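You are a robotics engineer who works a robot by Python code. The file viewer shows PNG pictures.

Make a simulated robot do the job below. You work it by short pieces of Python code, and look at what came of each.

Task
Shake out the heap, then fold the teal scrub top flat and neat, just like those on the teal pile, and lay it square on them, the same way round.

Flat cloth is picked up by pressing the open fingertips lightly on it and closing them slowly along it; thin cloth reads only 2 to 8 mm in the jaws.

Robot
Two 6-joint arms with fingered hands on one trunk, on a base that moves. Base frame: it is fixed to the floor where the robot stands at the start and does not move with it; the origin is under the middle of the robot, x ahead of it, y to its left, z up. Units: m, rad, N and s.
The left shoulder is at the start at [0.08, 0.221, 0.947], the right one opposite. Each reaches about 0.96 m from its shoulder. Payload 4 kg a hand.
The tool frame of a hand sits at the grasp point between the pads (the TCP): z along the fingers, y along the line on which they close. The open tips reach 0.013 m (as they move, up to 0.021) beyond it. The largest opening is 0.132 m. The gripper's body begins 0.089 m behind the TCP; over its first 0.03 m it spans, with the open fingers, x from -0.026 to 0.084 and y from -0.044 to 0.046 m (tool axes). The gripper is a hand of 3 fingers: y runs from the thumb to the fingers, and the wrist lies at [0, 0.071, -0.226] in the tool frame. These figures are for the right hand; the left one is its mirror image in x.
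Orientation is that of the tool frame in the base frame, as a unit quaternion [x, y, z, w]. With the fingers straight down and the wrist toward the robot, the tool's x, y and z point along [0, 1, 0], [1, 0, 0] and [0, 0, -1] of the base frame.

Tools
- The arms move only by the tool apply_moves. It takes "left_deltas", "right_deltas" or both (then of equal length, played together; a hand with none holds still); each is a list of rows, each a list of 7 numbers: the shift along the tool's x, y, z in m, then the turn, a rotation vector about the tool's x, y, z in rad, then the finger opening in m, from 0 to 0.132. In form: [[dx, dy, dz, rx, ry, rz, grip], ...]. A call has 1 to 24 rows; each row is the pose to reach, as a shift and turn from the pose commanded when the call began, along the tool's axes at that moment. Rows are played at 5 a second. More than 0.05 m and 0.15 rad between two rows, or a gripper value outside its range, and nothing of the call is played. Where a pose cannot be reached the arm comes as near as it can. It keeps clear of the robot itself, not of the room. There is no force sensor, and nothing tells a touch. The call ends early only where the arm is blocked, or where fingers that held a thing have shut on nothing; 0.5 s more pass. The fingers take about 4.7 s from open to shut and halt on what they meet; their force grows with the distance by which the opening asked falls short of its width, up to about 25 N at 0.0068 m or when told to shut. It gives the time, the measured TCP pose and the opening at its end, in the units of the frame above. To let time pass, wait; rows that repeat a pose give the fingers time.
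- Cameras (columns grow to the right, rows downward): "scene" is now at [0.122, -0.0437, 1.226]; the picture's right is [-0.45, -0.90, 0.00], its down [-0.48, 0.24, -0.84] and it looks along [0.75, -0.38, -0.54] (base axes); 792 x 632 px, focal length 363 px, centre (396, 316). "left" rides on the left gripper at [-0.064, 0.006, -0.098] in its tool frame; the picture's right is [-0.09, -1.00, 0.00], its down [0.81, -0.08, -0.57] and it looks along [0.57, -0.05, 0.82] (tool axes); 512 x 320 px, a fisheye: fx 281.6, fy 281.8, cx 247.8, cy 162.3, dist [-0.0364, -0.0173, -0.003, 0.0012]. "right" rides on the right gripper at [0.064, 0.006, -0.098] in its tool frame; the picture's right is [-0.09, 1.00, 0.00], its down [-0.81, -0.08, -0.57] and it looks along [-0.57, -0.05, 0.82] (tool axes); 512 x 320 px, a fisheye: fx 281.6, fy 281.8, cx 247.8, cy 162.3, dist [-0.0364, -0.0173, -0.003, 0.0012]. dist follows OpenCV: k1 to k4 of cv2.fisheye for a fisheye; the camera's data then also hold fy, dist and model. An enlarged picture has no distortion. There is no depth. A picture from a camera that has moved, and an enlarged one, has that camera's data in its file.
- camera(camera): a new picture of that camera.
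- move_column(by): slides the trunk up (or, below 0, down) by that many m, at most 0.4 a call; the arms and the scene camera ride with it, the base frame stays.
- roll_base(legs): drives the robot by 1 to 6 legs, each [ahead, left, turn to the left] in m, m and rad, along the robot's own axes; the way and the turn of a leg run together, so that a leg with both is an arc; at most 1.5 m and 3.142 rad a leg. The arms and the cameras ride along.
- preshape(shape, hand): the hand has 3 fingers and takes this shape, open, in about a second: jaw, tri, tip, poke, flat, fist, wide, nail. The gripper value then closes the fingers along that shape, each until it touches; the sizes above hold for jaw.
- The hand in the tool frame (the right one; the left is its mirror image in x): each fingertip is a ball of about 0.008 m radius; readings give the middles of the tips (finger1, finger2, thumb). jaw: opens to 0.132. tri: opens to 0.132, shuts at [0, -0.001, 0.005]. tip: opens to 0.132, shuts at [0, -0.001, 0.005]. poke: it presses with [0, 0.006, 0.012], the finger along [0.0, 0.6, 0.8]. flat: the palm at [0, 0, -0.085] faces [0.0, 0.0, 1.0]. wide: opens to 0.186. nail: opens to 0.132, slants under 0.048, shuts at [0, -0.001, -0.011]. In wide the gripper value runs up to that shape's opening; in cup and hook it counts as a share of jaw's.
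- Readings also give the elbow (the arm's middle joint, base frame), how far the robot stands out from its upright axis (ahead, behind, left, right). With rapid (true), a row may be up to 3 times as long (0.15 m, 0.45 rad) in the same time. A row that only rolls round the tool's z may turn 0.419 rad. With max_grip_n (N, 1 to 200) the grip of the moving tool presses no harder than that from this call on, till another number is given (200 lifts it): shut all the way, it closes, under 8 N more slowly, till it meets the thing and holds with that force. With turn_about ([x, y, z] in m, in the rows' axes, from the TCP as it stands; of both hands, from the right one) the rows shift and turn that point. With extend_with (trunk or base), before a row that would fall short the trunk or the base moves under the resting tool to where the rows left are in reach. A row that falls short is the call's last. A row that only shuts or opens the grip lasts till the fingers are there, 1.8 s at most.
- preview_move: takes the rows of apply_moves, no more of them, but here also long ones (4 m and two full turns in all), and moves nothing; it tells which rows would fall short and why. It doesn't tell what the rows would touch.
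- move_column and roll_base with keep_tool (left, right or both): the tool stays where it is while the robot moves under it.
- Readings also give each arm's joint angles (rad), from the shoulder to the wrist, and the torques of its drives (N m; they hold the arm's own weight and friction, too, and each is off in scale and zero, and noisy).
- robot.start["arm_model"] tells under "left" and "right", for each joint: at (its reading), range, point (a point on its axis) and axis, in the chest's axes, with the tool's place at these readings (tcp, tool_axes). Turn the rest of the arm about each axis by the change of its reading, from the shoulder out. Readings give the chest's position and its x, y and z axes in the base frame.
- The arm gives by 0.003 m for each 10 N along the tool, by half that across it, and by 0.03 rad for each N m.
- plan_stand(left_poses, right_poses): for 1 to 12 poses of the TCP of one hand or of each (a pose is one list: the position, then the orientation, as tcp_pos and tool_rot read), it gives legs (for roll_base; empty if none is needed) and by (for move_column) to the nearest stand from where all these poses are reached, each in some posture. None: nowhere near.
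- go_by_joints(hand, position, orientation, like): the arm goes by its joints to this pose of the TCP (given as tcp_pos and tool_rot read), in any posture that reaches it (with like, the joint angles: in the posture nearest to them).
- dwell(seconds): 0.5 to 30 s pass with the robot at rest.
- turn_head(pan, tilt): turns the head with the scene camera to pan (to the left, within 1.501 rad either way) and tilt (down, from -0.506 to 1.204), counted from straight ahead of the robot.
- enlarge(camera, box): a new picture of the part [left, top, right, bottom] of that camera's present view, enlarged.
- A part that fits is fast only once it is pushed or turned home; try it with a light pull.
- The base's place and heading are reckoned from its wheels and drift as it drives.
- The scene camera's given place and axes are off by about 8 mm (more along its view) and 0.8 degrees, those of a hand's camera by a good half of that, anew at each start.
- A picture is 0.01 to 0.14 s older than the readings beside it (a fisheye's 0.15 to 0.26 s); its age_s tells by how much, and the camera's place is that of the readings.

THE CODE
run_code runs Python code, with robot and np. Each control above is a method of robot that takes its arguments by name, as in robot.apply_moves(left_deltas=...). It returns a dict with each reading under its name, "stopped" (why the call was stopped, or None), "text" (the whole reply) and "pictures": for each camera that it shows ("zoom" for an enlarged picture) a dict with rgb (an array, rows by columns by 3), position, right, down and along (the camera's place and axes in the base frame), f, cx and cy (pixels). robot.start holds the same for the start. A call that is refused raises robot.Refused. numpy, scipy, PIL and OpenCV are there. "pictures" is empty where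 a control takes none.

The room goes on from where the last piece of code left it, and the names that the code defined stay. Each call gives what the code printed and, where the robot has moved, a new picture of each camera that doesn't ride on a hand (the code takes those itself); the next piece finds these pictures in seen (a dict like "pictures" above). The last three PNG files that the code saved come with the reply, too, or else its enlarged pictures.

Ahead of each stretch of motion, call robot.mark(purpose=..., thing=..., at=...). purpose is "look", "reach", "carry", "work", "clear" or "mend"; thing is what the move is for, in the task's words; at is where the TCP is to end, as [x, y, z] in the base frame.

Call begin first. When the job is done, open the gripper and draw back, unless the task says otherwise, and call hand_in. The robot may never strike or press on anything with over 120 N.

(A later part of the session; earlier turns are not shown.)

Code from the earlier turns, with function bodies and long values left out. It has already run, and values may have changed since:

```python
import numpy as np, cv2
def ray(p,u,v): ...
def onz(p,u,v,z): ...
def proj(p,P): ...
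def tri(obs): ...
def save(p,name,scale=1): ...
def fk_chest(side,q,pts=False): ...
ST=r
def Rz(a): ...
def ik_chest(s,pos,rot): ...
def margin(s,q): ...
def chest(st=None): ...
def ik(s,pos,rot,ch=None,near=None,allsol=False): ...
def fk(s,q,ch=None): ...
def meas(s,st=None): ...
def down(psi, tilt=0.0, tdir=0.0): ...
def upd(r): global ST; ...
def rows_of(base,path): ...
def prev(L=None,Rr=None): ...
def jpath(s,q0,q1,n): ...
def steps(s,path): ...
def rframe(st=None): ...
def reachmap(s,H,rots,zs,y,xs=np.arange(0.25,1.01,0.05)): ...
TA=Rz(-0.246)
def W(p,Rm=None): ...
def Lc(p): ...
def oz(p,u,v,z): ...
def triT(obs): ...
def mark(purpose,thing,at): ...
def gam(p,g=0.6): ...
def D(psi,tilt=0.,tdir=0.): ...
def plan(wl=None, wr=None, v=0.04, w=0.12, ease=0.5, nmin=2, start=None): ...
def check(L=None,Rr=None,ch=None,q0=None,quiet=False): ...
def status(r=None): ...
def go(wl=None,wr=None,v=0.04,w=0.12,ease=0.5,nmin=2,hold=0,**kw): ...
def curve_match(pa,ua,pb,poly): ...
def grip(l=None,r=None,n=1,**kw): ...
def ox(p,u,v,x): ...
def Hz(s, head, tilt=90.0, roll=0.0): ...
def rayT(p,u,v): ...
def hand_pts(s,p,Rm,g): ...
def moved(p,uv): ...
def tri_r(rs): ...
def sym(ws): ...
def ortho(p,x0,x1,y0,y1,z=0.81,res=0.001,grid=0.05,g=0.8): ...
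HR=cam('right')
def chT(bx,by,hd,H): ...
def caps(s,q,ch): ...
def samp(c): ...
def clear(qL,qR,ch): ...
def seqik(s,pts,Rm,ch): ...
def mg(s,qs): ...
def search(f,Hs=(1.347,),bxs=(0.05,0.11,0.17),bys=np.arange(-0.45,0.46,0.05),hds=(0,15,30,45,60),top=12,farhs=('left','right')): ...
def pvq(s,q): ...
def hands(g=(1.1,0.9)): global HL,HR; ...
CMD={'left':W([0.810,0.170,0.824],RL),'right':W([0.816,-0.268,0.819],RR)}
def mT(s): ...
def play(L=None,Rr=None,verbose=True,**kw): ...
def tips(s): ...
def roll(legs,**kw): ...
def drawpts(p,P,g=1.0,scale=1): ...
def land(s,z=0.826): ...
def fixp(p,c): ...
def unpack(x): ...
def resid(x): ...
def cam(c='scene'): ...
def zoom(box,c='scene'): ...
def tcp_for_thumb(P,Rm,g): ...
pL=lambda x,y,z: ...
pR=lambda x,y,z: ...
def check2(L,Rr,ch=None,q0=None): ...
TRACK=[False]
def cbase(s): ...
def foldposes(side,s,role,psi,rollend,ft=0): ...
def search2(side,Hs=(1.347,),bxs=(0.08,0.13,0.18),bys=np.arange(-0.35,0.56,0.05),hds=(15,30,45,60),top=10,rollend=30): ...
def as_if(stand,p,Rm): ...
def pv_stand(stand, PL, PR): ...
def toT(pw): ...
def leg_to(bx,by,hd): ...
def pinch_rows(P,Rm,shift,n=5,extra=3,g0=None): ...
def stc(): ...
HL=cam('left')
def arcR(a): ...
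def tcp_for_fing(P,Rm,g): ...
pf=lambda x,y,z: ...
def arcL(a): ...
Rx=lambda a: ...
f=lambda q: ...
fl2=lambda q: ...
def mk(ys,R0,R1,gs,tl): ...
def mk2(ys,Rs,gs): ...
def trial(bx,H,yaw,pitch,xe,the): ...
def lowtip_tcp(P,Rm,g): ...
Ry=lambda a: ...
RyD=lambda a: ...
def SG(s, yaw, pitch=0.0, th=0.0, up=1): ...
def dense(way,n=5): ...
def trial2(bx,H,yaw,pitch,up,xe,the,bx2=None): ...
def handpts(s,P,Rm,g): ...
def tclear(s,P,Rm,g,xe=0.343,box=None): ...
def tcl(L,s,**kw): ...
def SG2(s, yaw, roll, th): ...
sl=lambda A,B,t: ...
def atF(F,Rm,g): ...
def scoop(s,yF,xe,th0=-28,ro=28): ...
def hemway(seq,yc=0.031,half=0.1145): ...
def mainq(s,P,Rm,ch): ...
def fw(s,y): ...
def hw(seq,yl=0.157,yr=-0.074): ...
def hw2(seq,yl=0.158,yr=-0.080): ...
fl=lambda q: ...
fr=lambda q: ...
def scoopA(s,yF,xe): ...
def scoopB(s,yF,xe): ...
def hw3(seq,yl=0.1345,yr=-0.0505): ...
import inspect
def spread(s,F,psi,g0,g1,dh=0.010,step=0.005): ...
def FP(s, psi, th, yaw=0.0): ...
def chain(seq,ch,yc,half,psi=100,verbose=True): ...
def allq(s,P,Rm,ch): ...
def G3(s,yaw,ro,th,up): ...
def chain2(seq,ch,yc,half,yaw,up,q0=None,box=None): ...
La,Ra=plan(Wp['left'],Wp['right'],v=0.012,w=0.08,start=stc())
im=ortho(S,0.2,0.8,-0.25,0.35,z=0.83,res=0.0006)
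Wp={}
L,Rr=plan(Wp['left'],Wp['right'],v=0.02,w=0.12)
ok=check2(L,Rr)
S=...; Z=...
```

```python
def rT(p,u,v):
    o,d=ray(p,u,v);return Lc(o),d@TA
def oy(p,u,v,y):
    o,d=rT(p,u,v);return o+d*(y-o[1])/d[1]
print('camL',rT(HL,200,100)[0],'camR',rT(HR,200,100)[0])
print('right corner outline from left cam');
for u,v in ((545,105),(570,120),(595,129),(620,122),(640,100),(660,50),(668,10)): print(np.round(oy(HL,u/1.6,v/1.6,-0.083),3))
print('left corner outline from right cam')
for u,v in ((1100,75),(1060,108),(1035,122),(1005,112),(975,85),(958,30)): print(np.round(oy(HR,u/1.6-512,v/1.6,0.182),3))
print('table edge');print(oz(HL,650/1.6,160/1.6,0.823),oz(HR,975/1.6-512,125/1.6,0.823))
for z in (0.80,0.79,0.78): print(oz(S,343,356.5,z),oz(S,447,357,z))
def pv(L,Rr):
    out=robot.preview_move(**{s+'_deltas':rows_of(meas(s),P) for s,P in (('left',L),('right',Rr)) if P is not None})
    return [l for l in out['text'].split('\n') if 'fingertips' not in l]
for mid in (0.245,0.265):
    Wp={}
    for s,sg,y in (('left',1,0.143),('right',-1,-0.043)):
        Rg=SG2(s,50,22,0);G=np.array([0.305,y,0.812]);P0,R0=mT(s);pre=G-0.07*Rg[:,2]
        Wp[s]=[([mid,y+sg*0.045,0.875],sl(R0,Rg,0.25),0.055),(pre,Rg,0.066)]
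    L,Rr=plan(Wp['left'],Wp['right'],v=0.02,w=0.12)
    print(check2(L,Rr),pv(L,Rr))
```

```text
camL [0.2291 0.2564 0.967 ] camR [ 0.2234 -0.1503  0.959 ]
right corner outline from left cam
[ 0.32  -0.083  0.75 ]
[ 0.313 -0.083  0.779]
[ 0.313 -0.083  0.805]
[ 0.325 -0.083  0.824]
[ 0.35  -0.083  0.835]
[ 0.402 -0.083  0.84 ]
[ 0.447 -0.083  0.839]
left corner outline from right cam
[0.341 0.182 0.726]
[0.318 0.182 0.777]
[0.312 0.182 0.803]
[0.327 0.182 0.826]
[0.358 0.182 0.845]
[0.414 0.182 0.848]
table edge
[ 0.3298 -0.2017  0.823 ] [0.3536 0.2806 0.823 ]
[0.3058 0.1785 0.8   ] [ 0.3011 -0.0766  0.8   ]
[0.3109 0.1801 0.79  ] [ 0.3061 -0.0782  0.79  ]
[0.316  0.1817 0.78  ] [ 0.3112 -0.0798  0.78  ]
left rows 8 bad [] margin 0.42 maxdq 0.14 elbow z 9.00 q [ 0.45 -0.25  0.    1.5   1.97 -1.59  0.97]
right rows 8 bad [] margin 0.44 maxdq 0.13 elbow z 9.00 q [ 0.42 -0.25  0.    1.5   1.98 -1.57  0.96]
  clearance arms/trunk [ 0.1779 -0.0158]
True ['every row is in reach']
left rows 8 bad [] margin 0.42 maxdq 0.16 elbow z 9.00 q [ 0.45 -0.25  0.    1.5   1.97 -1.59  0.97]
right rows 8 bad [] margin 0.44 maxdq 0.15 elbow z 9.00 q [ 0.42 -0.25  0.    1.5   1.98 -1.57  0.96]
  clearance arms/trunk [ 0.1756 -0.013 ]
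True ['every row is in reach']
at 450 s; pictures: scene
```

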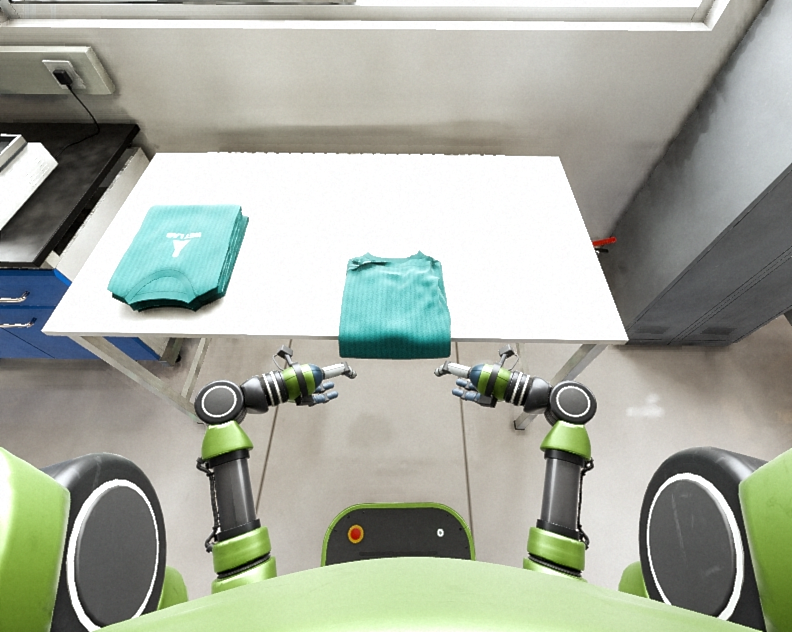

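```python
Wp={}
for s,sg,y in (('left',1,0.143),('right',-1,-0.043)):
    Rg=SG2(s,50,15,-15);P0,R0=mT(s)
    Wp[s]=[([0.25,y+sg*0.045,0.872],sl(R0,Rg,0.2),0.058),([0.275,y+sg*0.062,0.83],sl(R0,Rg,0.7),0.075),([0.30,y+sg*0.062,0.808],Rg,0.08)]
L,Rr=plan(Wp['left'],Wp['right'],v=0.02,w=0.11)
ok=check2(L,Rr);p_=pv(L,Rr);print(ok,p_,tcl(L,'left'),len(L))
bxc=(np.array([0.31,-0.085,0.775]),np.array([0.6,0.185,0.845]));print(tcl(L,'left',box=bxc),tcl(Rr,'right',box=bxc))
if ok and p_==['every row is in reach']:
    play(L,Rr);hands();S=cam('scene')
    Z=zoom([320,280,470,400],'scene');save(gam(Z,0.8),'z.png',1.2)
```

```text
left rows 10 bad [] margin 0.13 maxdq 0.17 elbow z 9.00 q [ 0.41  0.03  0.    0.93  2.12 -1.88  0.58]
right rows 10 bad [] margin 0.14 maxdq 0.17 elbow z 9.00 q [ 0.38  0.03  0.    0.93  2.13 -1.87  0.57]
  clearance arms/trunk [ 0.1765 -0.0155]
True ['every row is in reach'] ((0.0252, 7), 9) 10
((0.0133, 16), 9) ((0.0133, 16), 9)
t 452.2 stopped None base [-0.1949  0.043 ] -0.005 chest z 1.3472
  left [0.3005 0.2056 0.8085] w 0.0803 q [0.41, 0.026, 0.0, 0.935, 2.126, -1.883, 0.579]
  right [ 0.2999 -0.1046  0.8078] w 0.0803 q [0.387, 0.017, 0.0, 0.951, 2.131, -1.864, 0.574]
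  off left [0.0005 0.0006 0.0005] low [0.7597 0.7513 0.8468]
  off right [-0.0001  0.0004 -0.0002] low [0.7589 0.7504 0.8453]
at 452 s; pictures: scene, hands.png, z.png
```

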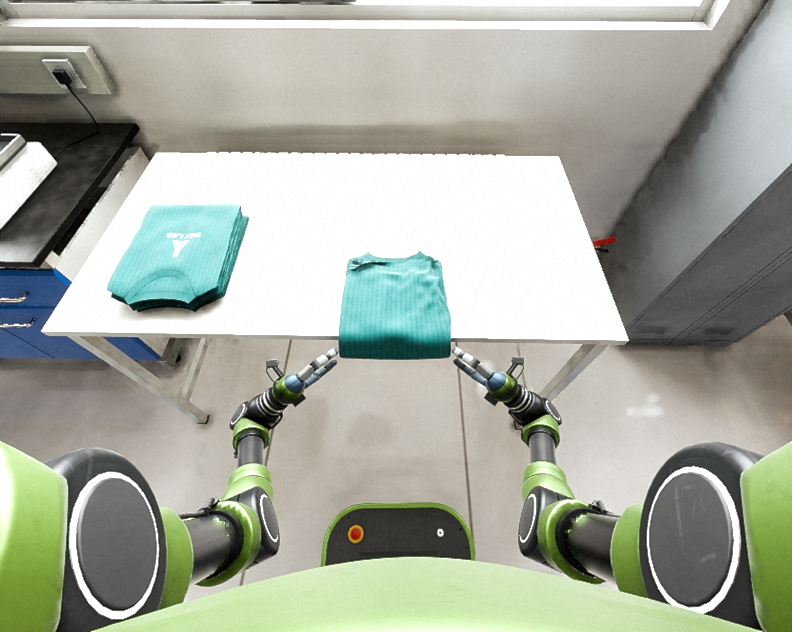

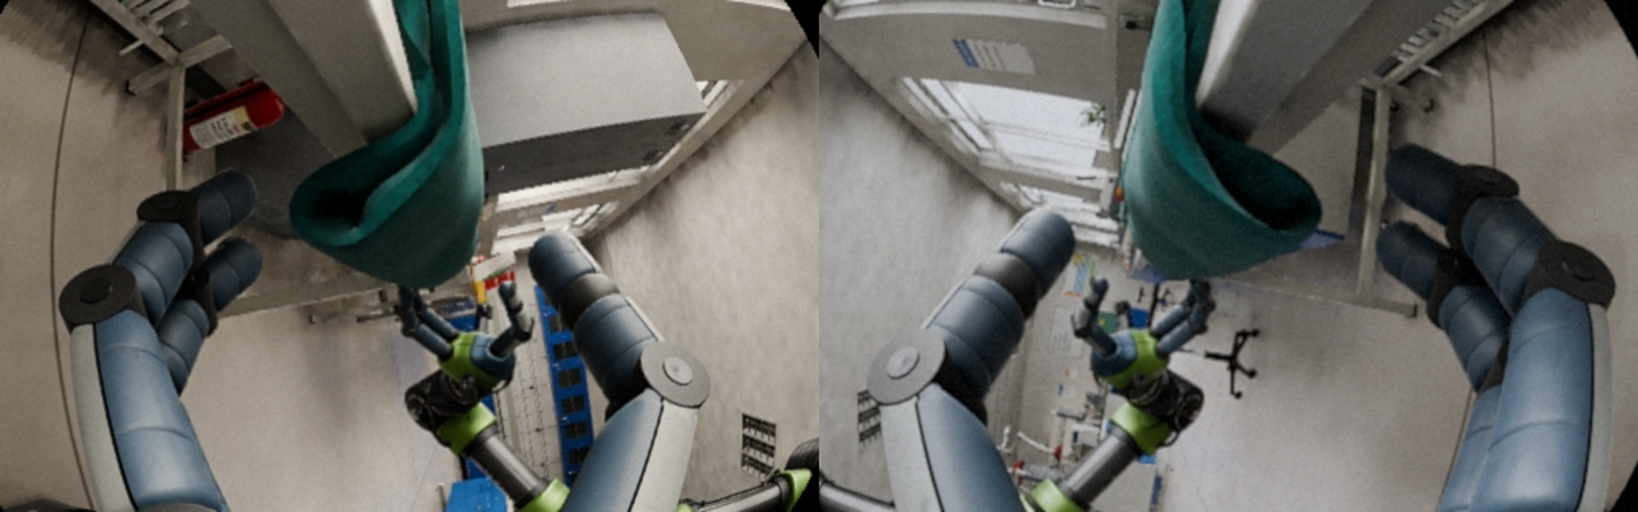

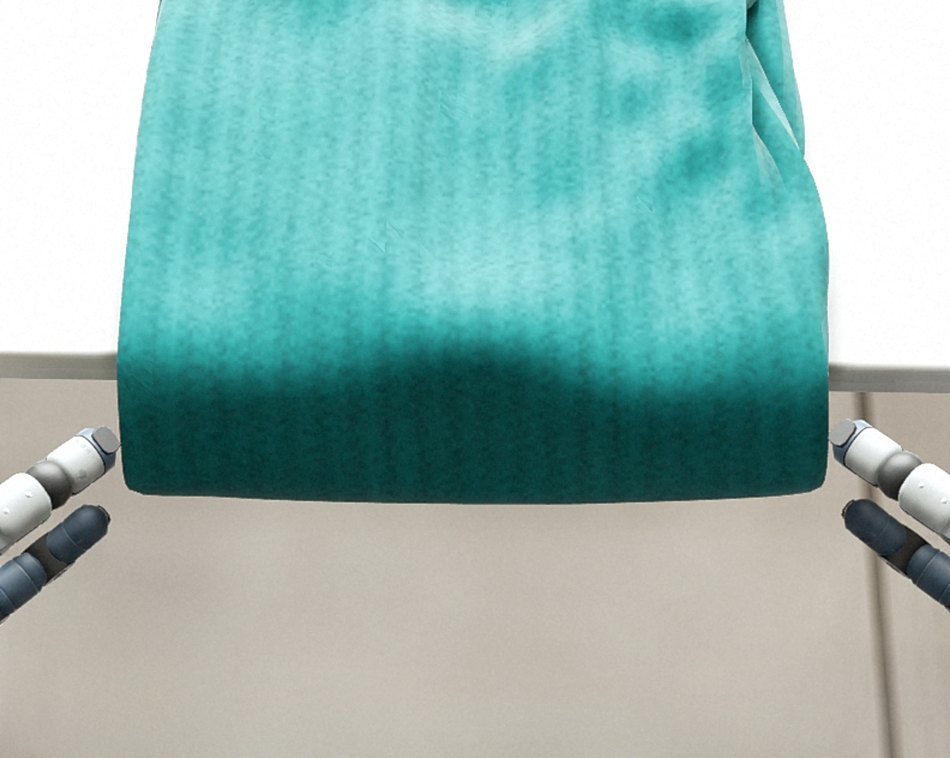

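```python
def side(p,y,x0=0.26,x1=0.42,z0=0.74,z1=0.87,res=0.0002,g=0.6):
    xs=np.arange(x0,x1,res);zs=np.arange(z1,z0,-res);X,Zz=np.meshgrid(xs,zs)
    P=np.stack([X.ravel(),np.full(X.size,y),Zz.ravel()],1)
    uv=proj(p,W(P)).reshape(*X.shape,2).astype(np.float32)
    im=np.ascontiguousarray(cv2.remap(gam(p,g),uv[...,0]-0.5,uv[...,1]-0.5,cv2.INTER_CUBIC))
    st_=0.01 if x1-x0<0.2 else 0.02 if x1-x0<0.45 else 0.05
    for x in np.arange(np.ceil(x0/st_)*st_,x1,st_):
        u=int(round((x-x0)/res));ov=im.copy();cv2.line(ov,(u,0),(u,im.shape[0]),(255,0,0),1);im=cv2.addWeighted(ov,0.3,im,0.7,0);cv2.putText(im,'%.2f'%x,(u+2,12),0,0.4,(255,255,0),1)
    for z in np.arange(np.ceil(z0/st_)*st_,z1,st_):
        v=int(round((z1-z)/res));ov=im.copy();cv2.line(ov,(0,v),(im.shape[1],v),(255,0,0),1);im=cv2.addWeighted(ov,0.3,im,0.7,0);cv2.putText(im,'%.2f'%z,(2,v-2),0,0.4,(255,255,0),1)
    return im
save(np.hstack([side(HL,0.182),side(HR,-0.083)]),'side.png',1.0)
print(tips('left'),tips('right'))
```

```text
[[0.324  0.2215 0.7677]
 [0.3076 0.2061 0.7593]
 [0.2902 0.1902 0.8548]] [[ 0.3233 -0.1203  0.7669]
 [ 0.3065 -0.1057  0.7584]
 [ 0.2898 -0.0889  0.8533]]
at 452 s; pictures: side.png
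```

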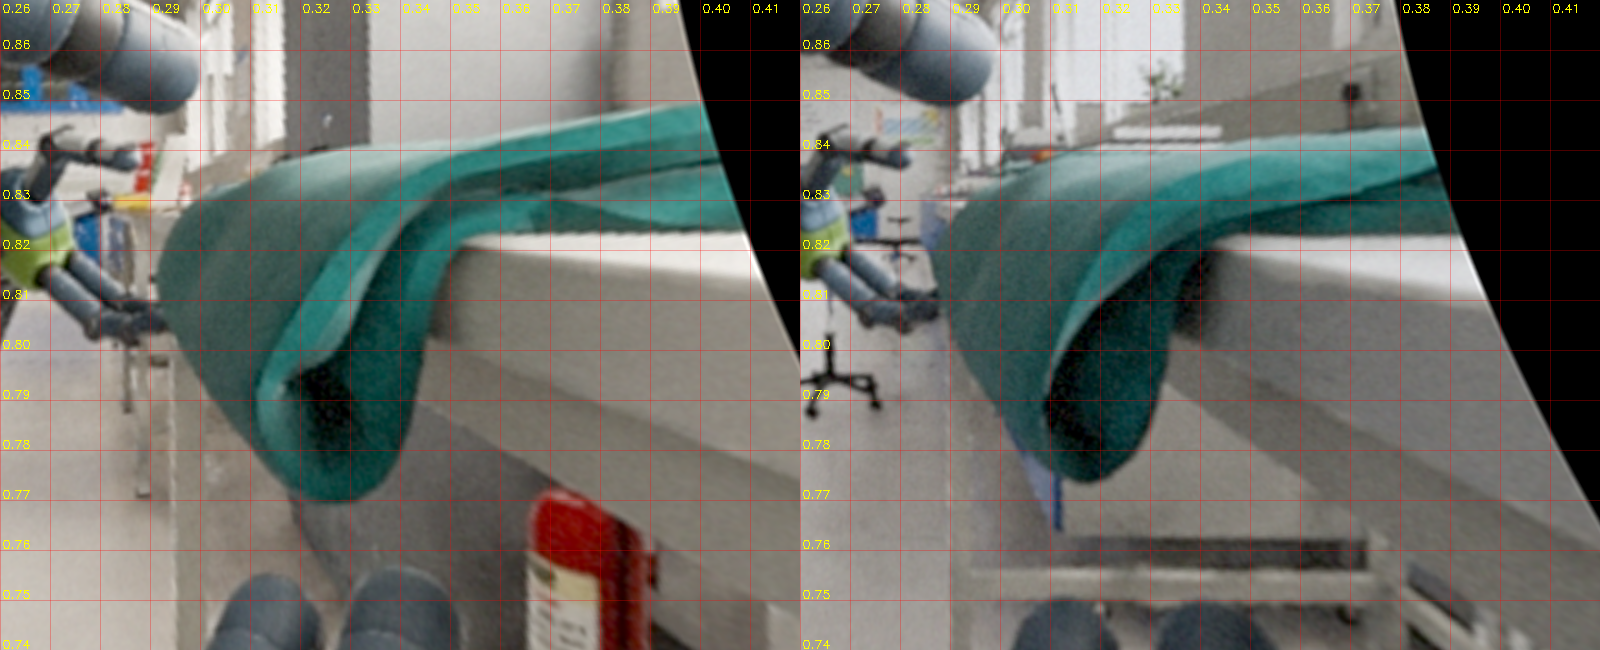

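```python
def scoop_paths():
    Wp={}
    for s,sg,y,dx in (('left',1,0.144,0.0),('right',-1,-0.045,-0.009)):
        Ra=SG2(s,50,20,-15);Rb=SG2(s,50,21,-10);Rc=SG2(s,50,22,0)
        Wp[s]=[atF([0.338+dx,y+sg*0.066,0.765],Ra,0.08),atF([0.353+dx,y+sg*0.045,0.768],Ra,0.08),atF([0.354+dx,y+sg*0.004,0.770],Ra,0.08),
               atF([0.343+dx,y,0.781],Ra,0.072),atF([0.327+dx,y,0.791],Rb,0.06),atF([0.315+dx,y,0.803],Rb,0.05),atF([0.313+dx,y,0.813],Rc,0.042)]
    return Wp
Wp=scoop_paths()
L,Rr=plan(Wp['left'],Wp['right'],v=0.009,w=0.06,nmin=18)
ok=check2(L,Rr);p_=pv(L[:24],Rr[:24]);print(ok,p_,tcl(L,'left',xe=0.35),tcl(Rr,'right',xe=0.341),len(L))
for a in L:
    P=Lc(a[0]);Rm=TA.T@a[1];g=a[2]
    print(np.round(P,3),round(g,3),np.round(P+Rm@[-0.012,g/2+0.008,0.005],3),np.round(P+Rm@[0.012,g/2+0.008,0.005],3),np.round(P+Rm@[0,-g/2-0.008,0.004],3),tclear('left',P,Rm,g,xe=0.35))
```

```text
left rows 21 bad [] margin 0.14 maxdq 0.09 elbow z 9.00 q [ 0.2  -0.18  0.    1.47  2.06 -1.36  0.9 ]
right rows 21 bad [] margin 0.16 maxdq 0.09 elbow z 9.00 q [ 0.18 -0.21  0.    1.49  2.06 -1.35  0.89]
  clearance arms/trunk [0.1089 0.0087]
True ['every row is in reach'] ((0.0046, 7), 5) ((0.0047, 7), 5) 21
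[0.306 0.205 0.809] 0.08 [0.329 0.221 0.768] [0.313 0.207 0.759] [0.296 0.189 0.853] (0.0274, 7)
[0.312 0.203 0.809] 0.08 [0.335 0.221 0.769] [0.319 0.206 0.759] [0.302 0.186 0.853] (0.0219, 7)
[0.318 0.2   0.809] 0.08 [0.342 0.219 0.769] [0.325 0.204 0.76 ] [0.309 0.182 0.852] (0.016, 7)
[0.325 0.196 0.809] 0.08 [0.348 0.216 0.77 ] [0.331 0.202 0.76 ] [0.316 0.177 0.852] (0.0107, 7)
[0.331 0.19  0.81 ] 0.08 [0.354 0.21  0.771] [0.338 0.196 0.761] [0.322 0.171 0.853] (0.0055, 7)
[0.336 0.183 0.811] 0.08 [0.359 0.203 0.772] [0.343 0.189 0.762] [0.327 0.164 0.854] (0.0046, 7)
[0.338 0.176 0.812] 0.08 [0.361 0.196 0.773] [0.345 0.181 0.763] [0.329 0.157 0.855] (0.0055, 7)
[0.338 0.167 0.812] 0.08 [0.362 0.187 0.773] [0.345 0.173 0.764] [0.329 0.148 0.856] (0.0059, 7)
[0.339 0.158 0.813] 0.08 [0.362 0.178 0.774] [0.345 0.163 0.764] [0.33  0.138 0.856] (0.0062, 7)
[0.339 0.148 0.813] 0.08 [0.362 0.168 0.774] [0.346 0.154 0.764] [0.33  0.129 0.856] (0.0064, 7)
[0.339 0.14  0.813] 0.08 [0.362 0.16  0.774] [0.346 0.146 0.764] [0.33  0.121 0.857] (0.0068, 7)
[0.339 0.135 0.814] 0.08 [0.362 0.155 0.775] [0.346 0.141 0.765] [0.33  0.116 0.857] (0.0074, 7)
[0.334 0.133 0.818] 0.075 [0.357 0.152 0.781] [0.34  0.138 0.771] [0.326 0.115 0.859] (0.0115, 7)
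[0.326 0.133 0.823] 0.069 [0.348 0.151 0.788] [0.331 0.137 0.778] [0.32  0.115 0.861] (0.0061, 12)
[0.319 0.134 0.826] 0.062 [0.338 0.151 0.794] [0.321 0.137 0.785] [0.315 0.117 0.861] (0.0064, 12)
[0.312 0.135 0.83 ] 0.056 [0.329 0.151 0.8  ] [0.312 0.137 0.792] [0.308 0.119 0.862] (0.0127, 12)
[0.306 0.136 0.834] 0.05 [0.324 0.151 0.807] [0.306 0.137 0.799] [0.304 0.121 0.864] (0.0185, 12)
[0.306 0.136 0.837] 0.048 [0.322 0.151 0.811] [0.304 0.137 0.803] [0.305 0.122 0.866] (0.0199, 12)
[0.307 0.137 0.839] 0.045 [0.321 0.151 0.813] [0.303 0.137 0.806] [0.308 0.122 0.867] (0.0207, 12)
[0.308 0.137 0.841] 0.043 [0.321 0.151 0.815] [0.303 0.137 0.809] [0.31  0.123 0.867] (0.0206, 12)
[0.31  0.137 0.841] 0.042 [0.322 0.151 0.816] [0.304 0.137 0.81 ] [0.312 0.123 0.867] (0.0198, 12)
at 452 s; pictures: scene
```

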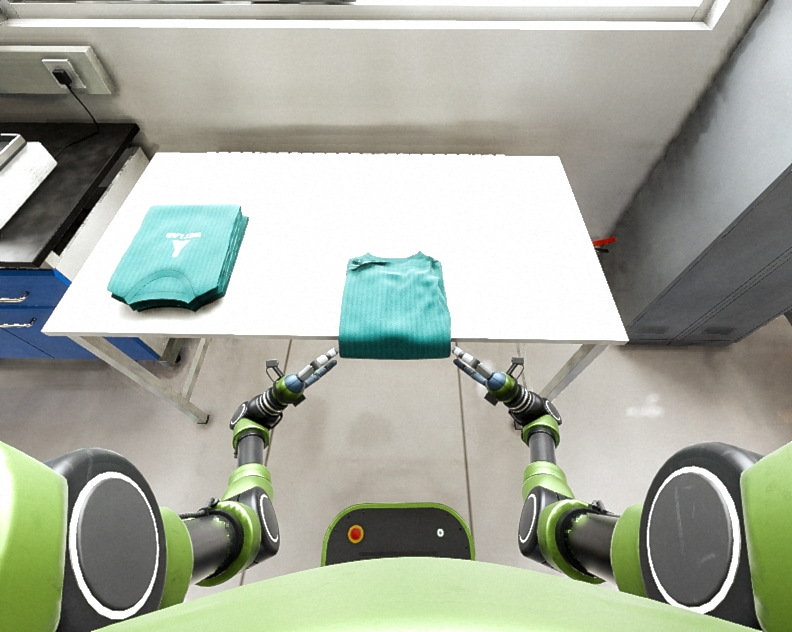

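```python
Wp={}
for s,sg,y,dx in (('left',1,0.146,0.0),('right',-1,-0.047,-0.009)):
    Ra=SG2(s,50,25,-15);Rb=SG2(s,50,23,-9);Rc=SG2(s,50,22,0)
    Wp[s]=[atF([0.336+dx,y+sg*0.066,0.766],Ra,0.08),atF([0.352+dx,y+sg*0.043,0.769],Ra,0.08),atF([0.353+dx,y+sg*0.004,0.771],Ra,0.08),
           atF([0.343+dx,y,0.781],Ra,0.072),atF([0.327+dx,y,0.791],Rb,0.06),atF([0.316+dx,y,0.803],Rb,0.05),atF([0.314+dx,y,0.813],Rc,0.042)]
L,Rr=plan(Wp['left'],Wp['right'],v=0.009,w=0.06,nmin=18)
ok=check2(L,Rr);p_=pv(L[:24],Rr[:24]);print(ok,p_,tcl(L,'left',xe=0.35),tcl(Rr,'right',xe=0.341),len(L))
if ok and p_==['every row is in reach'] and len(L)<=24:
    play(L,Rr);hands();S=cam('scene')
    save(np.hstack([side(HL,0.182),side(HR,-0.083)]),'side.png',1.0)
    Z=zoom([320,280,470,400],'scene');save(gam(Z,0.8),'z.png',1.2)
    print(tips('left'),tips('right'))
```

```text
left rows 21 bad [] margin 0.15 maxdq 0.08 elbow z 9.00 q [ 0.2  -0.18  0.    1.47  2.05 -1.36  0.9 ]
right rows 21 bad [] margin 0.17 maxdq 0.07 elbow z 9.00 q [ 0.19 -0.2   0.    1.49  2.06 -1.35  0.89]
  clearance arms/trunk [0.1042 0.0087]
True ['every row is in reach'] ((0.0053, 12), 14) ((0.0053, 8), 14) 21
t 457.1 stopped None base [-0.1949  0.043 ] -0.005 chest z 1.3472
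  left [0.3109 0.1383 0.8409] w 0.0402 q [0.202, -0.185, 0.0, 1.48, 2.046, -1.356, 0.908]
  right [ 0.3023 -0.0394  0.8417] w 0.0417 q [0.19, -0.202, 0.0, 1.494, 2.053, -1.358, 0.901]
  off left [ 0.0001 -0.0004 -0.0004] low [0.8067 0.8011 0.8591]
  off right [0.0005 0.0003 0.0004] low [0.8075 0.803  0.8604]
[[0.3231 0.152  0.8147]
 [0.3053 0.1384 0.8091]
 [0.3132 0.1239 0.8671]] [[ 0.3154 -0.0536  0.8155]
 [ 0.2978 -0.0386  0.811 ]
 [ 0.3048 -0.0248  0.8684]]
at 457 s; pictures: scene, hands.png, side.png, z.png
```

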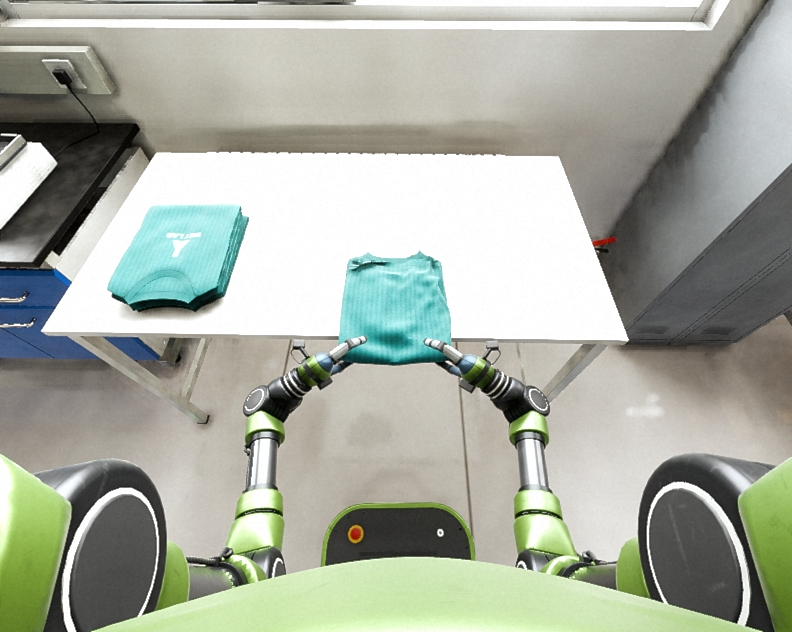

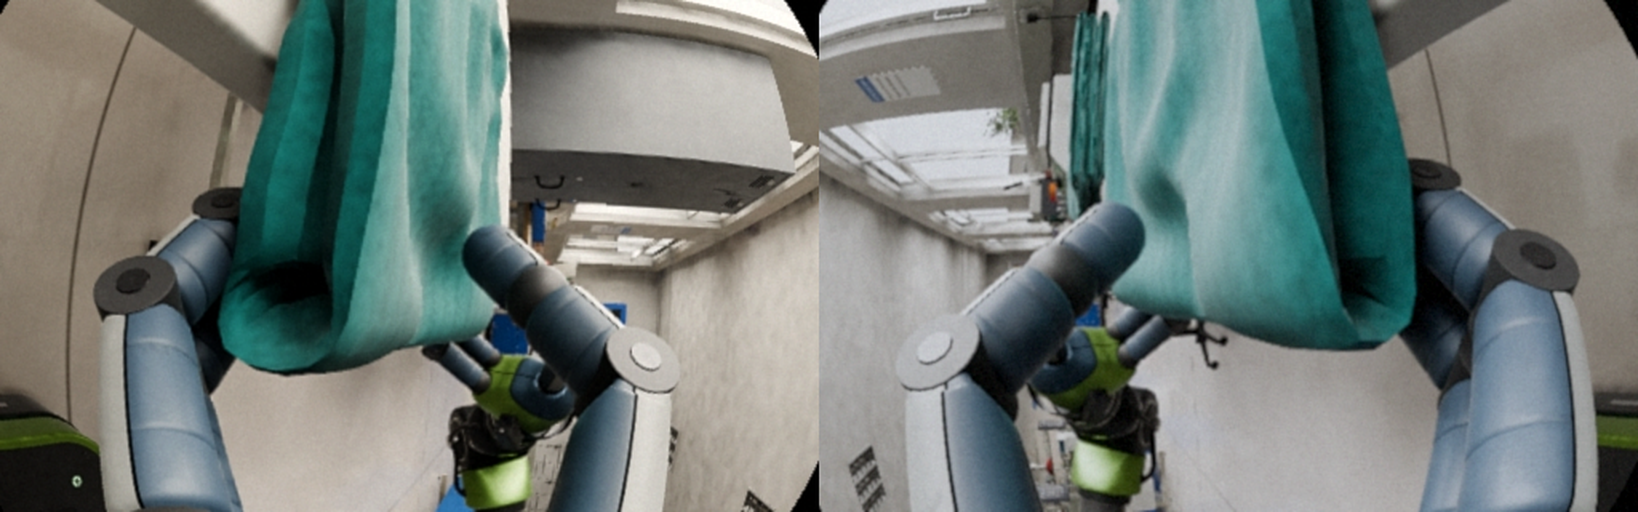

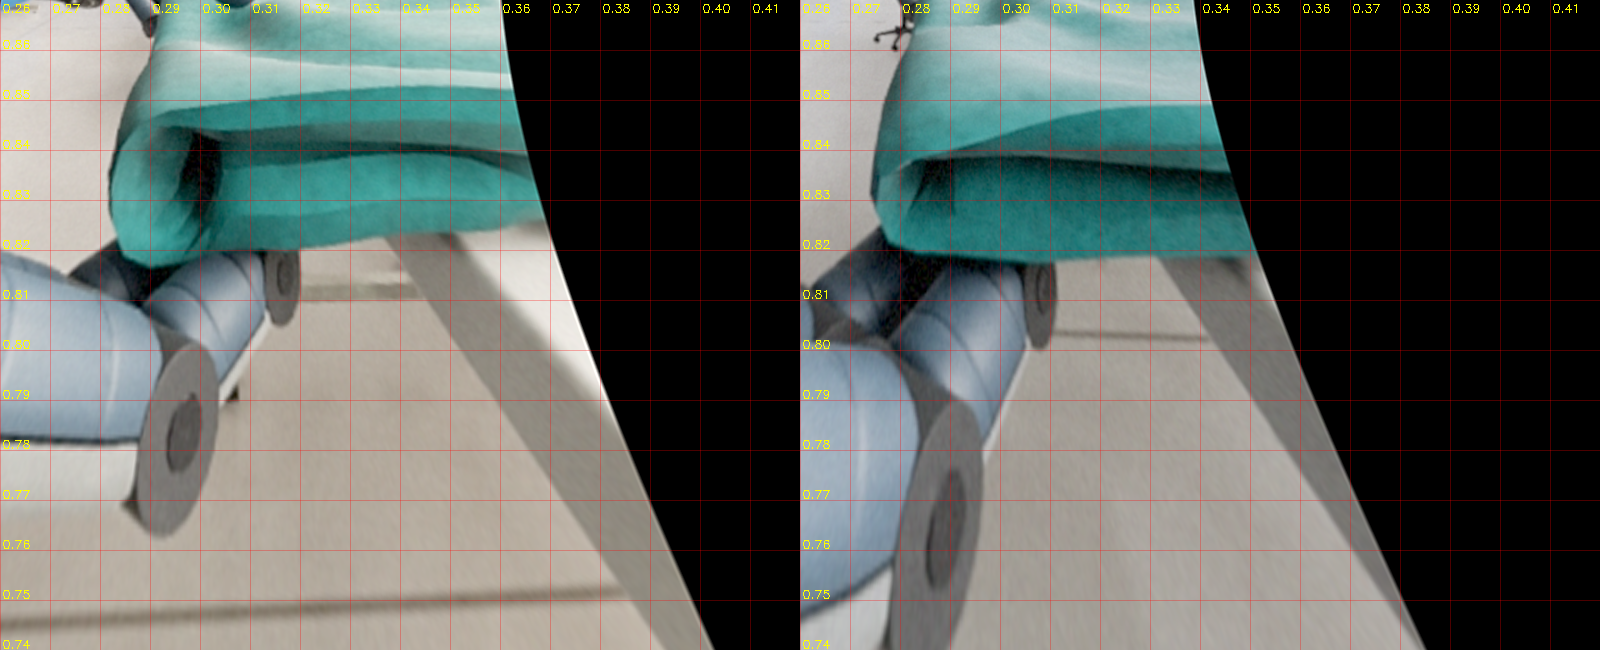

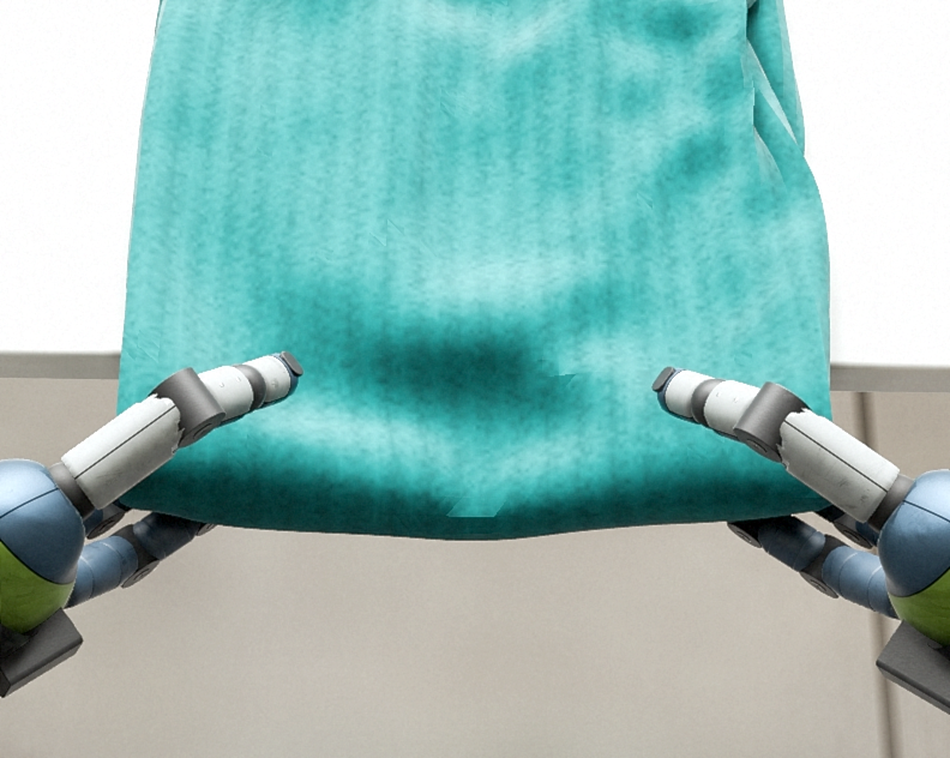

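```python
paths={}
for s,sg,y,dx in (('left',1,0.146,0.0),('right',-1,-0.047,-0.009)):
    Rc=SG2(s,50,22,0);Pa=mT(s)[0];Pb=atF([0.313+dx,y,0.820],Rc,0.0)[0]
    paths[s]=[(*W(Pa+(Pb-Pa)*min(1,(i+1)/7),Rc),0.0) for i in range(11)]
play(paths['left'],paths['right']);TRACK[0]=True
hands();S=cam('scene')
Z=zoom([320,240,470,400],'scene');save(gam(Z,0.8),'z.png',1.2)
for s in ('left','right'): print(ST[s+'_fingertips'])
```

```text
t 459.4 stopped None base [-0.1949  0.043 ] -0.005 chest z 1.3472
  left [0.31   0.1461 0.8288] w 0.0 q [0.229, -0.168, 0.0, 1.415, 2.054, -1.405, 0.874]
  right [ 0.3008 -0.0479  0.8285] w 0.0 q [0.218, -0.194, 0.0, 1.443, 2.051, -1.391, 0.874]
  off left [ 0.0002 -0.0005 -0.0001] low [0.8111 0.8071 0.8271]
  off right [ 0.     -0.0003 -0.0004] low [0.8161 0.8086 0.8317]
[[-0.0116, 0.0115, 0.0065], [0.0124, 0.0098, 0.0055], [0.0006, -0.0088, 0.006]]
[[0.0119, 0.0059, 0.0063], [-0.0121, 0.008, 0.0054], [0.0, -0.0137, 0.0053]]
at 460 s; pictures: scene, hands.png, z.png
```

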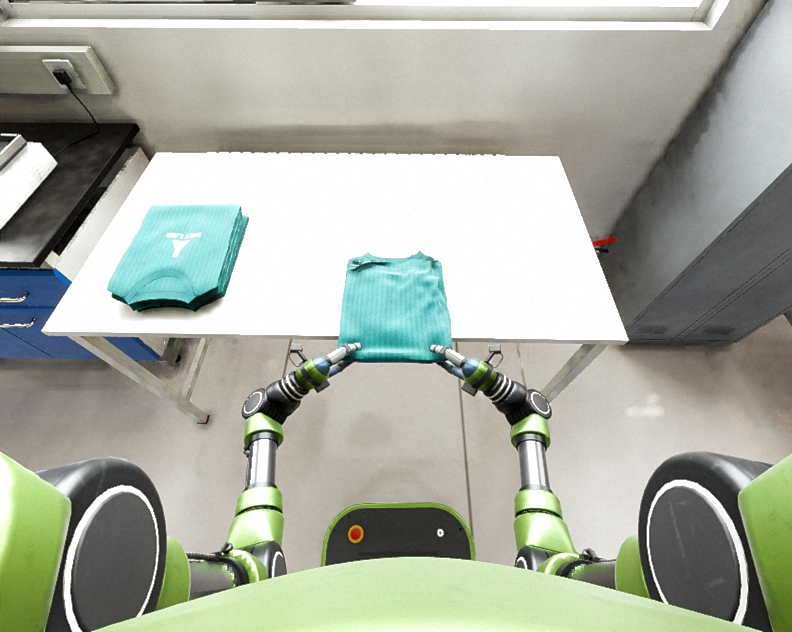

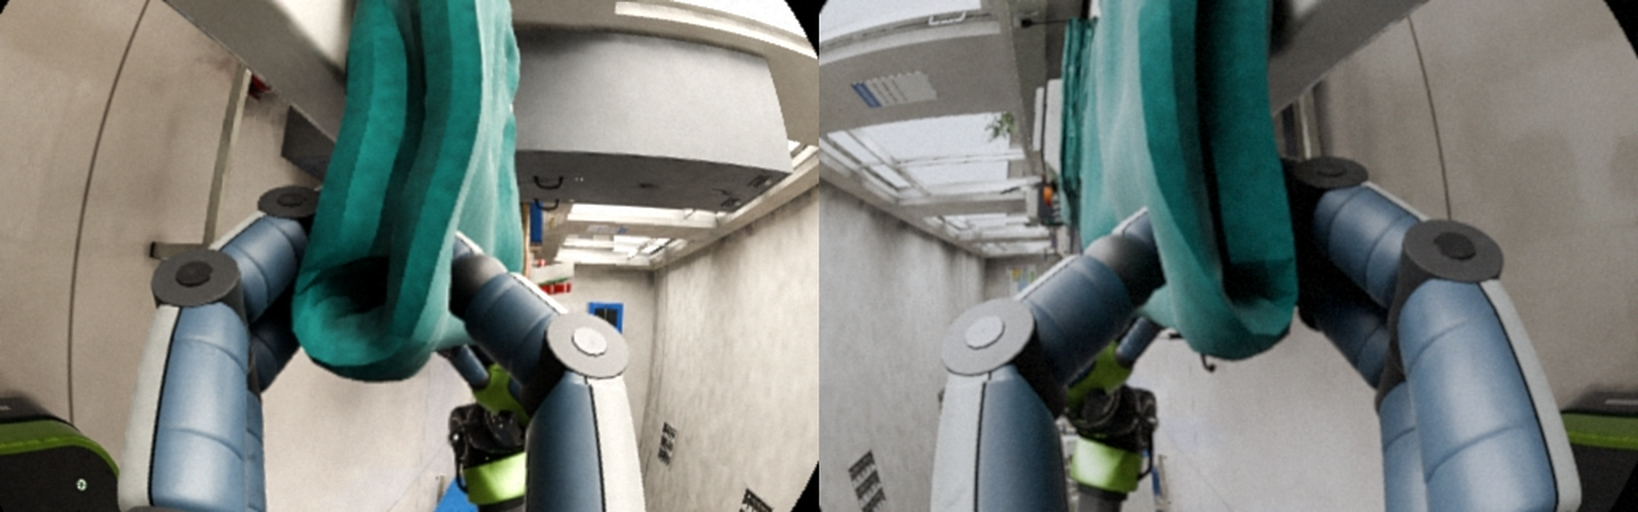

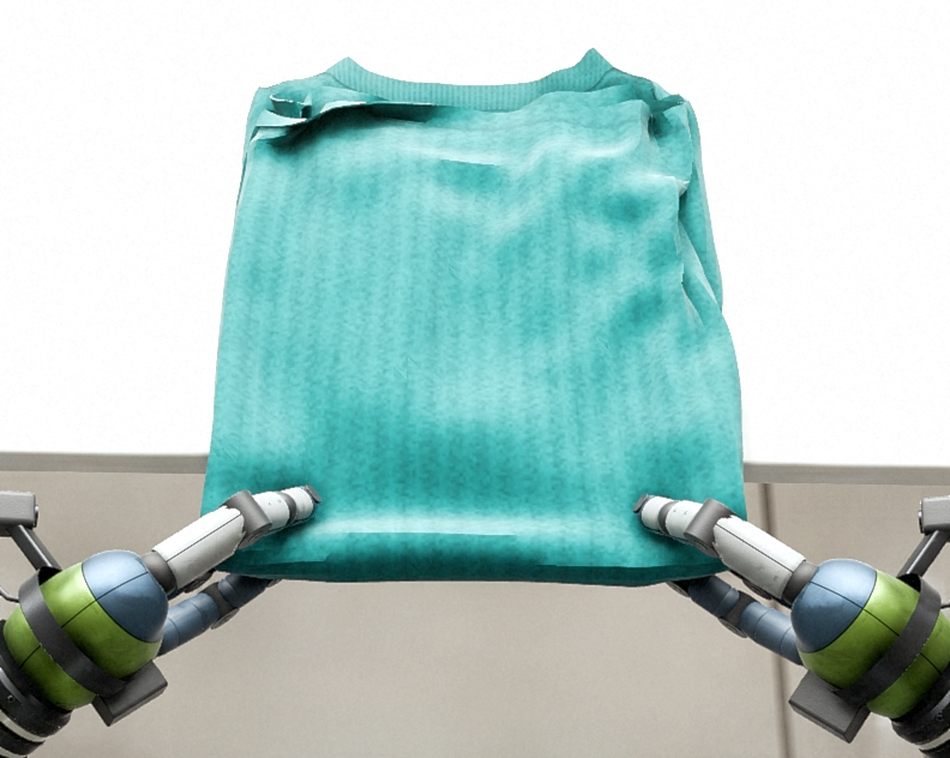

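```python
mark('carry','teal scrub top: lift by the fold end and turn it front up',[0.45,0.145,1.23])
wl,wr=hw3([(0.316,0.88,10,22,-0.007,0.0),(0.345,0.96,28,22,-0.004,0.0),(0.40,1.04,46,22,-0.001,0.0),(0.45,1.08,50,22,0.0,0.0)],yl=0.1455,yr=-0.047)
L,Rr=plan(wl,wr,v=0.024,w=0.10,start=stc())
ok=check2(L,Rr);p_=pv(L,Rr);print(ok,p_,tcl(L,'left',xe=0.35),tcl(Rr,'right',xe=0.341),len(L))
if ok and p_==['every row is in reach']:
    play(L,Rr);hands();S=cam('scene')
    Z=zoom([300,170,490,330],'scene');save(gam(Z,0.7),'z.png',1.2)
    for s in ('left','right'): print(ST[s+'_fingertips'])
```

```text
left rows 13 bad [] margin 0.24 maxdq 0.23 elbow z 9.00 q [ 0.14  0.4   0.    1.81  1.13 -1.25  2.77]
right rows 13 bad [] margin 0.23 maxdq 0.23 elbow z 9.00 q [ 0.12  0.4   0.    1.81  1.13 -1.24  2.77]
  clearance arms/trunk [0.1344 0.0064]
True ['every row is in reach'] ((0.0228, 12), 0) ((0.0223, 8), 0) 13
t 463.3 stopped None base [-0.1949  0.043 ] -0.005 chest z 1.3472
  left [0.4495 0.1452 1.0803] w 0.0 q [0.14, 0.391, 0.0, 1.829, 1.14, -1.253, 2.77]
  right [ 0.4497 -0.0467  1.0795] w 0.0004 q [0.124, 0.391, 0.0, 1.831, 1.122, -1.248, 2.779]
  off left [-0.0005 -0.0003  0.0003] low [1.056  1.068  1.0742]
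  off right [-0.0003  0.0003 -0.0005] low [1.0586 1.0683 1.077 ]
[[-0.0116, 0.0115, 0.0065], [0.0124, 0.0098, 0.0055], [-0.0003, -0.0091, 0.0051]]
[[0.0117, 0.0068, 0.0057], [-0.0121, 0.008, 0.0054], [0.001, -0.0135, 0.0031]]
at 464 s; pictures: scene, hands.png, z.png
```

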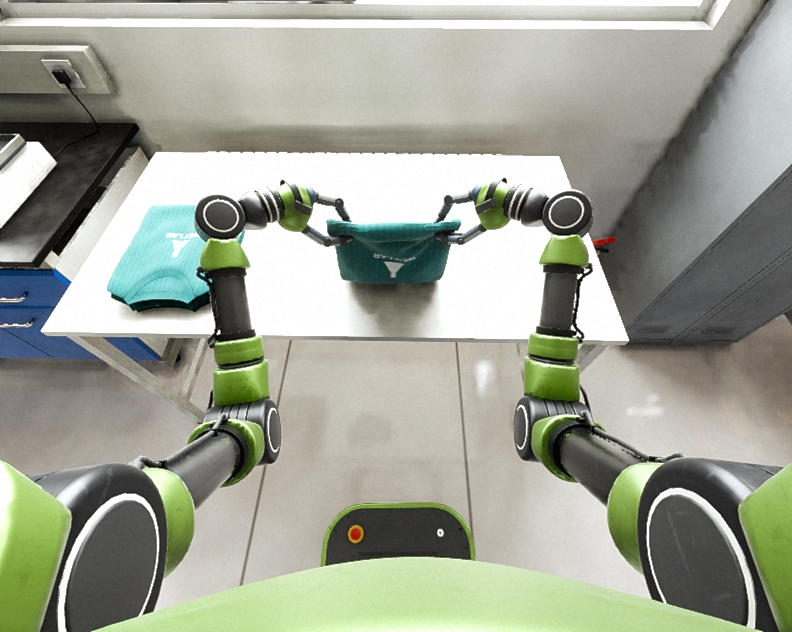

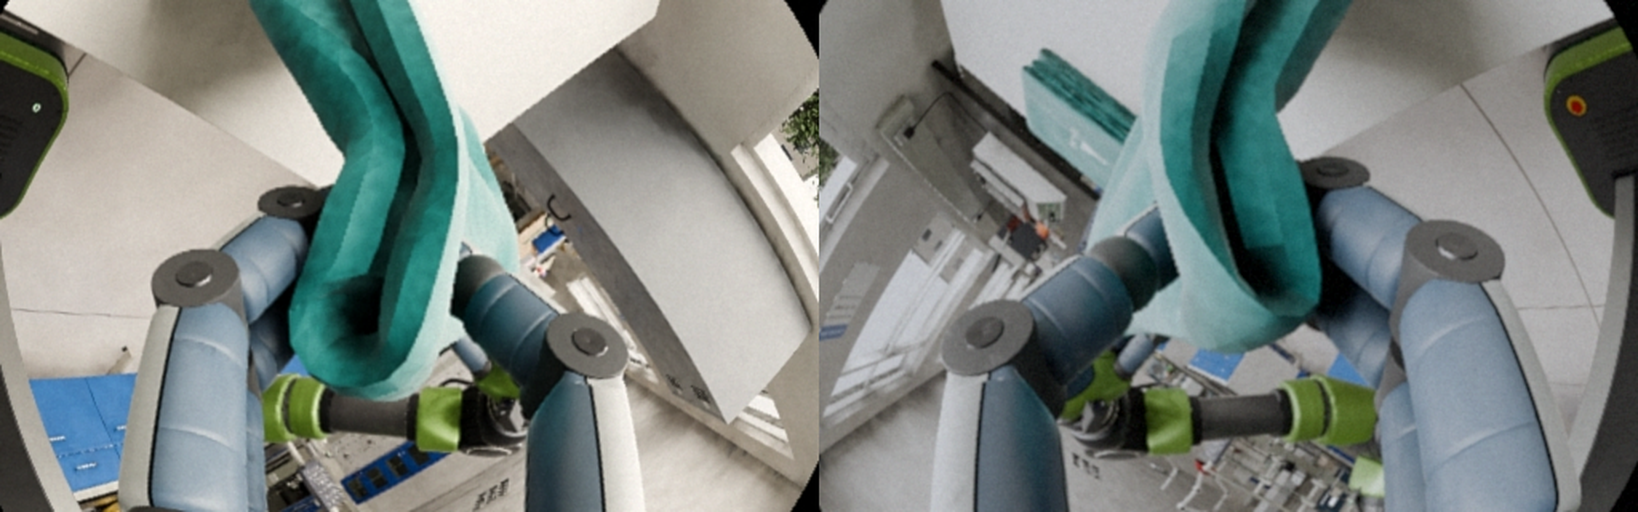

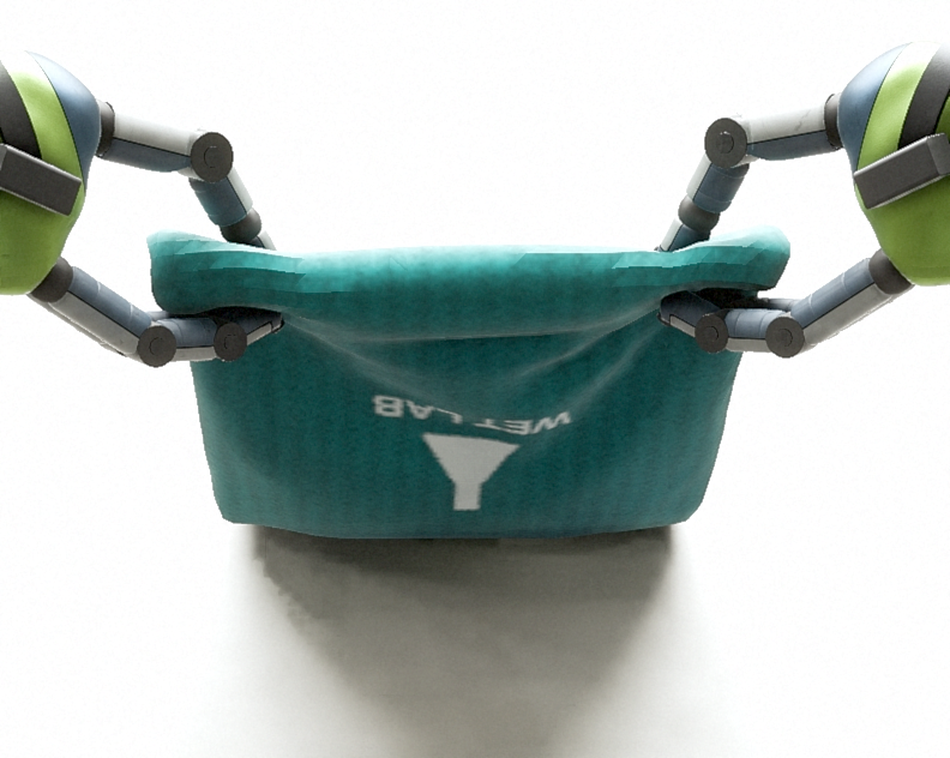

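```python
r=upd(robot.move_column(by=0.16));CMD.clear();TRACK[0]=False;status()
hands();S=cam('scene')
Z=zoom([300,190,490,350],'scene');save(gam(Z,0.6),'z.png',1.2)
for s in ('left','right'): print(ST[s+'_fingertips'])
```

```text
t 467.1 stopped None base [-0.1949  0.043 ] -0.005 chest z 1.5069
  left [0.4497 0.145  1.2397] w 0.0 q [0.138, 0.389, 0.0, 1.831, 1.14, -1.251, 2.77]
  right [ 0.4506 -0.0467  1.2388] w 0.0004 q [0.124, 0.391, 0.0, 1.831, 1.122, -1.248, 2.779]
[[-0.0116, 0.0115, 0.0065], [0.0124, 0.0098, 0.0055], [-0.0003, -0.0091, 0.0051]]
[[0.0117, 0.0068, 0.0057], [-0.0121, 0.008, 0.0054], [-0.0008, -0.0123, 0.0038]]
at 468 s; pictures: scene, hands.png, z.png
```

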